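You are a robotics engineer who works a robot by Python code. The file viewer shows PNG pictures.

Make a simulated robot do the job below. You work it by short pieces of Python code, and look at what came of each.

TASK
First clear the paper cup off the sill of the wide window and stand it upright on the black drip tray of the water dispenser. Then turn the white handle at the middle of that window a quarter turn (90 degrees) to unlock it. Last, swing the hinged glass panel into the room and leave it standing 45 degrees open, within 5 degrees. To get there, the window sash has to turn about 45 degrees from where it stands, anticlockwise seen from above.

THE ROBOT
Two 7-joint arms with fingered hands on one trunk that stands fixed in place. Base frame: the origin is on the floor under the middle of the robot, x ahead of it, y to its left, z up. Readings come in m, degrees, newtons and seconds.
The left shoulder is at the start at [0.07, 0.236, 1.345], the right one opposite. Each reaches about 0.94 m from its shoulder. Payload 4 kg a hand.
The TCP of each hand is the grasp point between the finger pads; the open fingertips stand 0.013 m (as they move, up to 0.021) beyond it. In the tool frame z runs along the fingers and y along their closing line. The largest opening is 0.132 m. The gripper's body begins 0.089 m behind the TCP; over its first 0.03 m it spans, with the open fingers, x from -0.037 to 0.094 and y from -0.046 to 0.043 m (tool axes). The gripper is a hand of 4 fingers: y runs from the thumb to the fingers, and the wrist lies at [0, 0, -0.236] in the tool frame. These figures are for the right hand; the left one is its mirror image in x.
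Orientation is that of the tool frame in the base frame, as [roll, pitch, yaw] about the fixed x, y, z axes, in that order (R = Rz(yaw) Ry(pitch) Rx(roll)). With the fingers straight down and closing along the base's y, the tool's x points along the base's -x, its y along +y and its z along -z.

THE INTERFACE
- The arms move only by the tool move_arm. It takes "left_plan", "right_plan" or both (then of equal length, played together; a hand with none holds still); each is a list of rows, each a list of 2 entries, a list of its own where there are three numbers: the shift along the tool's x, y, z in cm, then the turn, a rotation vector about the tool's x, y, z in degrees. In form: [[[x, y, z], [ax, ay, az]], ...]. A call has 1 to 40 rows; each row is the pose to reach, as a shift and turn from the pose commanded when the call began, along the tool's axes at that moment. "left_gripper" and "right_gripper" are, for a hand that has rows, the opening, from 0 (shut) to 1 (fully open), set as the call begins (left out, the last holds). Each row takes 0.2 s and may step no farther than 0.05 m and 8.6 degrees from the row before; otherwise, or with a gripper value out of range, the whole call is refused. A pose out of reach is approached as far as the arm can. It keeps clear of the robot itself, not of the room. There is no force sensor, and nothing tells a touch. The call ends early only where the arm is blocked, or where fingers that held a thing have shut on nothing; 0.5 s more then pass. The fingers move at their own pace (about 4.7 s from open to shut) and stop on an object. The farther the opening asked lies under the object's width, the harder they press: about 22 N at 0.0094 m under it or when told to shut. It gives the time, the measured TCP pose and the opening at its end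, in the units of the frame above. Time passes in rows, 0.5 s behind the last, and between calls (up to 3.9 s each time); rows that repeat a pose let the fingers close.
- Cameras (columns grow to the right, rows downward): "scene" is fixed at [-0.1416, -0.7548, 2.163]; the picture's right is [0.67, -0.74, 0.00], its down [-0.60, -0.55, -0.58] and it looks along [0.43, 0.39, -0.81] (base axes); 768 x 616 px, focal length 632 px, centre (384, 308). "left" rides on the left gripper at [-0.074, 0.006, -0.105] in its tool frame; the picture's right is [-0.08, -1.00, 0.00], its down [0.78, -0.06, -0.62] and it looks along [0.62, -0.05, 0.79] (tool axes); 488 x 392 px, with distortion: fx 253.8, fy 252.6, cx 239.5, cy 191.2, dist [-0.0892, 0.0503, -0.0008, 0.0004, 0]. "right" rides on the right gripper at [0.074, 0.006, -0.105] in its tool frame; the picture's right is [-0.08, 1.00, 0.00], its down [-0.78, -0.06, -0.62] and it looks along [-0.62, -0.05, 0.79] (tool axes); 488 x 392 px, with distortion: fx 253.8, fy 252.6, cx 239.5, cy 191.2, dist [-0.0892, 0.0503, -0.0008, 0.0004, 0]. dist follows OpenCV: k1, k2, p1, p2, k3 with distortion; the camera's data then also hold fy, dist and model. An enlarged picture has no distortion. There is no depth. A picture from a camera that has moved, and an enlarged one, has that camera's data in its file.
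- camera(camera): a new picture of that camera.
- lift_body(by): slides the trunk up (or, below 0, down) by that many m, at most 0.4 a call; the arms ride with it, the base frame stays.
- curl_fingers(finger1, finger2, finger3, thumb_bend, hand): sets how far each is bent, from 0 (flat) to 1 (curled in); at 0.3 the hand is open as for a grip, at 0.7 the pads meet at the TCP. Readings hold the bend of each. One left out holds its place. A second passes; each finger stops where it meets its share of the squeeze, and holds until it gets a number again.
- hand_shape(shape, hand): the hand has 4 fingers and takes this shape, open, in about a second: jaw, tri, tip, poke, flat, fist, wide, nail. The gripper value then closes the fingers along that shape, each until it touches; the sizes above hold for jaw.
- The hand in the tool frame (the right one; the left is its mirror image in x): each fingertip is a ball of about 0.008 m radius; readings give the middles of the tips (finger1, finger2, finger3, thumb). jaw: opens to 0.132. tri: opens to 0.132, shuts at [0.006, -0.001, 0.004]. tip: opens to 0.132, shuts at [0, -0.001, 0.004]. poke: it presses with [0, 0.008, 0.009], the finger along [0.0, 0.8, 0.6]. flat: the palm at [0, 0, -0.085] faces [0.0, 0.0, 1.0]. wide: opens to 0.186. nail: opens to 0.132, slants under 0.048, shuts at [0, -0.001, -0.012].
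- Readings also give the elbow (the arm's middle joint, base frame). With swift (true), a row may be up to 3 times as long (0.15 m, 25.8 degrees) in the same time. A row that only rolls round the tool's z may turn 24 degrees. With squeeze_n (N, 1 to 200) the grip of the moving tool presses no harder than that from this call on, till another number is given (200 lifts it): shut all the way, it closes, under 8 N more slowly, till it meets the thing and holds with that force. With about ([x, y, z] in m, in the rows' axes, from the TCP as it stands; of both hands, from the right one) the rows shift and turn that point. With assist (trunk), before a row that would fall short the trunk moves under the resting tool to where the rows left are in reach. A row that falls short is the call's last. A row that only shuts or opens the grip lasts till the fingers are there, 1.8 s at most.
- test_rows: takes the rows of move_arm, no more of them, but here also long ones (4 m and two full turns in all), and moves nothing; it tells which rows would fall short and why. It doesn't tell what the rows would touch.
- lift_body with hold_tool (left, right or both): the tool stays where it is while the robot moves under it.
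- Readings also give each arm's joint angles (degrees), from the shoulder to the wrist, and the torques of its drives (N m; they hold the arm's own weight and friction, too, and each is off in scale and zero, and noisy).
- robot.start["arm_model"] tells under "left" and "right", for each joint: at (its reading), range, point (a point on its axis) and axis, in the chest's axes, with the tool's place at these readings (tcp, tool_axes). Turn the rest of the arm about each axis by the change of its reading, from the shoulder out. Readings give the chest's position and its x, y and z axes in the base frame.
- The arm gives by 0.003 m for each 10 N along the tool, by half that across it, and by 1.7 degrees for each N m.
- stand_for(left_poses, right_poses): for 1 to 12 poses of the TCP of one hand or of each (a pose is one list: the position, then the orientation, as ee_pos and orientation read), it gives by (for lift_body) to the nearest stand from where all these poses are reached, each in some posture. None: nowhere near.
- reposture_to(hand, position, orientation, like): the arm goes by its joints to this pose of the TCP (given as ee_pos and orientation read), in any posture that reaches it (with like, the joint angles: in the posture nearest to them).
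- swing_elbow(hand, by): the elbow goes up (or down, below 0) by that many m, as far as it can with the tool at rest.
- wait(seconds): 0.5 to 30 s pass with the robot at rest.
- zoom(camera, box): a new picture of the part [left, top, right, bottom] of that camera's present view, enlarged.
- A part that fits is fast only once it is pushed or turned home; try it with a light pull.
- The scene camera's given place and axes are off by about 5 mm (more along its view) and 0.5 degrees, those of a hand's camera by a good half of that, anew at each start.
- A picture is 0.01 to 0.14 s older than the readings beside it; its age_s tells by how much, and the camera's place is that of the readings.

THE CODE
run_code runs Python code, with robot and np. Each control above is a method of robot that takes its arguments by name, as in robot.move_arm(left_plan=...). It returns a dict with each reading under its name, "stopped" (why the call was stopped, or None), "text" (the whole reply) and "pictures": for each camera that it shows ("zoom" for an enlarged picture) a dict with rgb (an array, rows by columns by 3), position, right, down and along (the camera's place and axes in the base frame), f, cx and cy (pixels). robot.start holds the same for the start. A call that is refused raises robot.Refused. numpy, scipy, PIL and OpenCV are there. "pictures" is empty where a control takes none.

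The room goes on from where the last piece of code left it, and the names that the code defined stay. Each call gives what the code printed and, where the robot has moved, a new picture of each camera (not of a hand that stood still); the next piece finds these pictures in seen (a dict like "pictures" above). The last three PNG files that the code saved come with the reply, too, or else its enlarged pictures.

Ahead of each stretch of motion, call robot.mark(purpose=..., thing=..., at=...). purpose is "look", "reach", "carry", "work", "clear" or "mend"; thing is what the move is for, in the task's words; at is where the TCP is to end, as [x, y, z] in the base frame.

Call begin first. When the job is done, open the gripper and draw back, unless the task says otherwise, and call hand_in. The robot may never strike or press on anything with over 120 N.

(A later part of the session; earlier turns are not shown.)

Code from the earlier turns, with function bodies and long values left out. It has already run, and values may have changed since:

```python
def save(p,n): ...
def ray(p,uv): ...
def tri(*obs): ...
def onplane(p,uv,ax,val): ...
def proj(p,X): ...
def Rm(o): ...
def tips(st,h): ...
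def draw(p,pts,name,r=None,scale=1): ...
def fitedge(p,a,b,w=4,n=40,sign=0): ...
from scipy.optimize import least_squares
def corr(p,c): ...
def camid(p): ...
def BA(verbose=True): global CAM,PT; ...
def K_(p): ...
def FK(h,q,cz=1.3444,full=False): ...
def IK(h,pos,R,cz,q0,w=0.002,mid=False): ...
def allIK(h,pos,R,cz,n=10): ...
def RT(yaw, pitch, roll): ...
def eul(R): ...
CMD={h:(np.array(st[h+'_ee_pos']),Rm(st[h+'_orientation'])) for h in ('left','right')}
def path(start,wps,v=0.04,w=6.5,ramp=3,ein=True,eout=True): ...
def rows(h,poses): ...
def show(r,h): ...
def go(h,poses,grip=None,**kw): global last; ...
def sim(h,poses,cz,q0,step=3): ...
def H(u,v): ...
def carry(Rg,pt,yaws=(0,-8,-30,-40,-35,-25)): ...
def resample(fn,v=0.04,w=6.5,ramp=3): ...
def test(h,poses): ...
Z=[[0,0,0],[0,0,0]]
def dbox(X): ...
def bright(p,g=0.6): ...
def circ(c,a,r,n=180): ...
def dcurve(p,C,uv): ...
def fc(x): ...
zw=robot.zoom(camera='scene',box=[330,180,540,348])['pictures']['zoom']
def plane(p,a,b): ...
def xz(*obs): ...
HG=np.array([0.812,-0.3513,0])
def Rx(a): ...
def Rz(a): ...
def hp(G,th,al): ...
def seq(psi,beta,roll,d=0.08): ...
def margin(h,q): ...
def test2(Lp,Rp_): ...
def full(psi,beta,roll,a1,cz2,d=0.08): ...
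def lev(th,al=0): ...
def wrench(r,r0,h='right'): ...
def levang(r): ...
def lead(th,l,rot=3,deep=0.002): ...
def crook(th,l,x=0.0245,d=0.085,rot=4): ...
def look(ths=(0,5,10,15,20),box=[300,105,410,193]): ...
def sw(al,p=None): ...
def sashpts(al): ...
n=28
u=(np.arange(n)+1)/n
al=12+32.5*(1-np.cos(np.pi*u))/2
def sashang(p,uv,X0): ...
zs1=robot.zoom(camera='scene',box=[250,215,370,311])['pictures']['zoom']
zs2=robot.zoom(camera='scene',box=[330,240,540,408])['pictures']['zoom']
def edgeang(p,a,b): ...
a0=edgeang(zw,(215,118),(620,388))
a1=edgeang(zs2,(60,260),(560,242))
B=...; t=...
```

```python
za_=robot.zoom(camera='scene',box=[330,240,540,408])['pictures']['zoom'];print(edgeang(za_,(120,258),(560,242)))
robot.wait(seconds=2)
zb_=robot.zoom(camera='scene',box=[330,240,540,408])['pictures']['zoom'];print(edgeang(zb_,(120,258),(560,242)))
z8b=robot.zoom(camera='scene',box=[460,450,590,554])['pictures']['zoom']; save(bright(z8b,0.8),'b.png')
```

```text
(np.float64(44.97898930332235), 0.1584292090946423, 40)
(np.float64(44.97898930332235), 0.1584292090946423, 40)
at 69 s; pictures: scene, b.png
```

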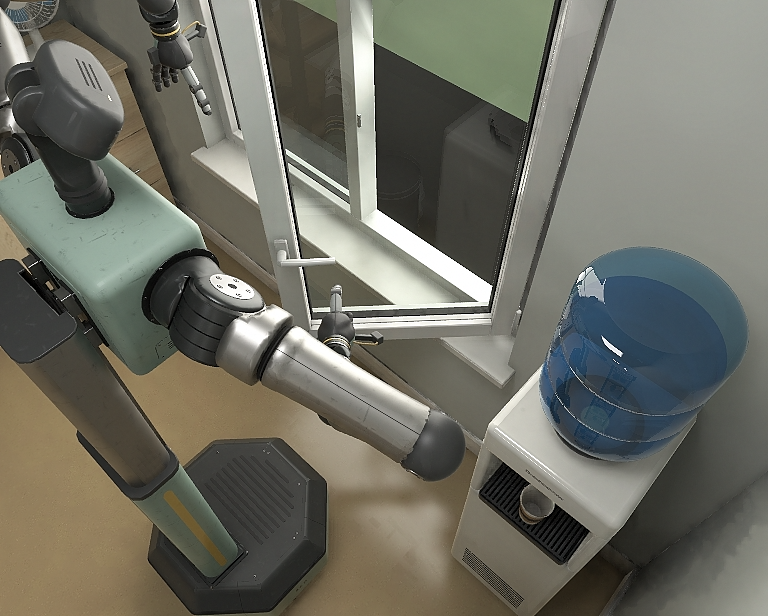

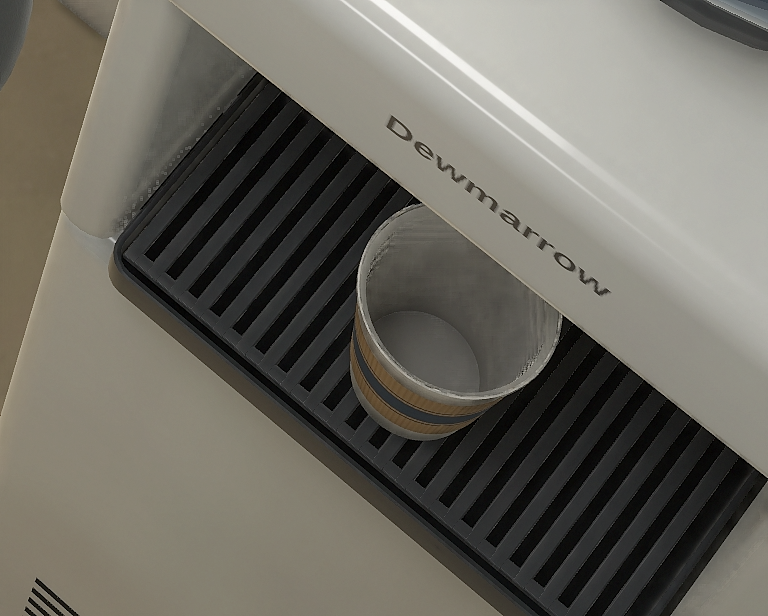

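Request:
hand_in()

```text
Handed in.
```

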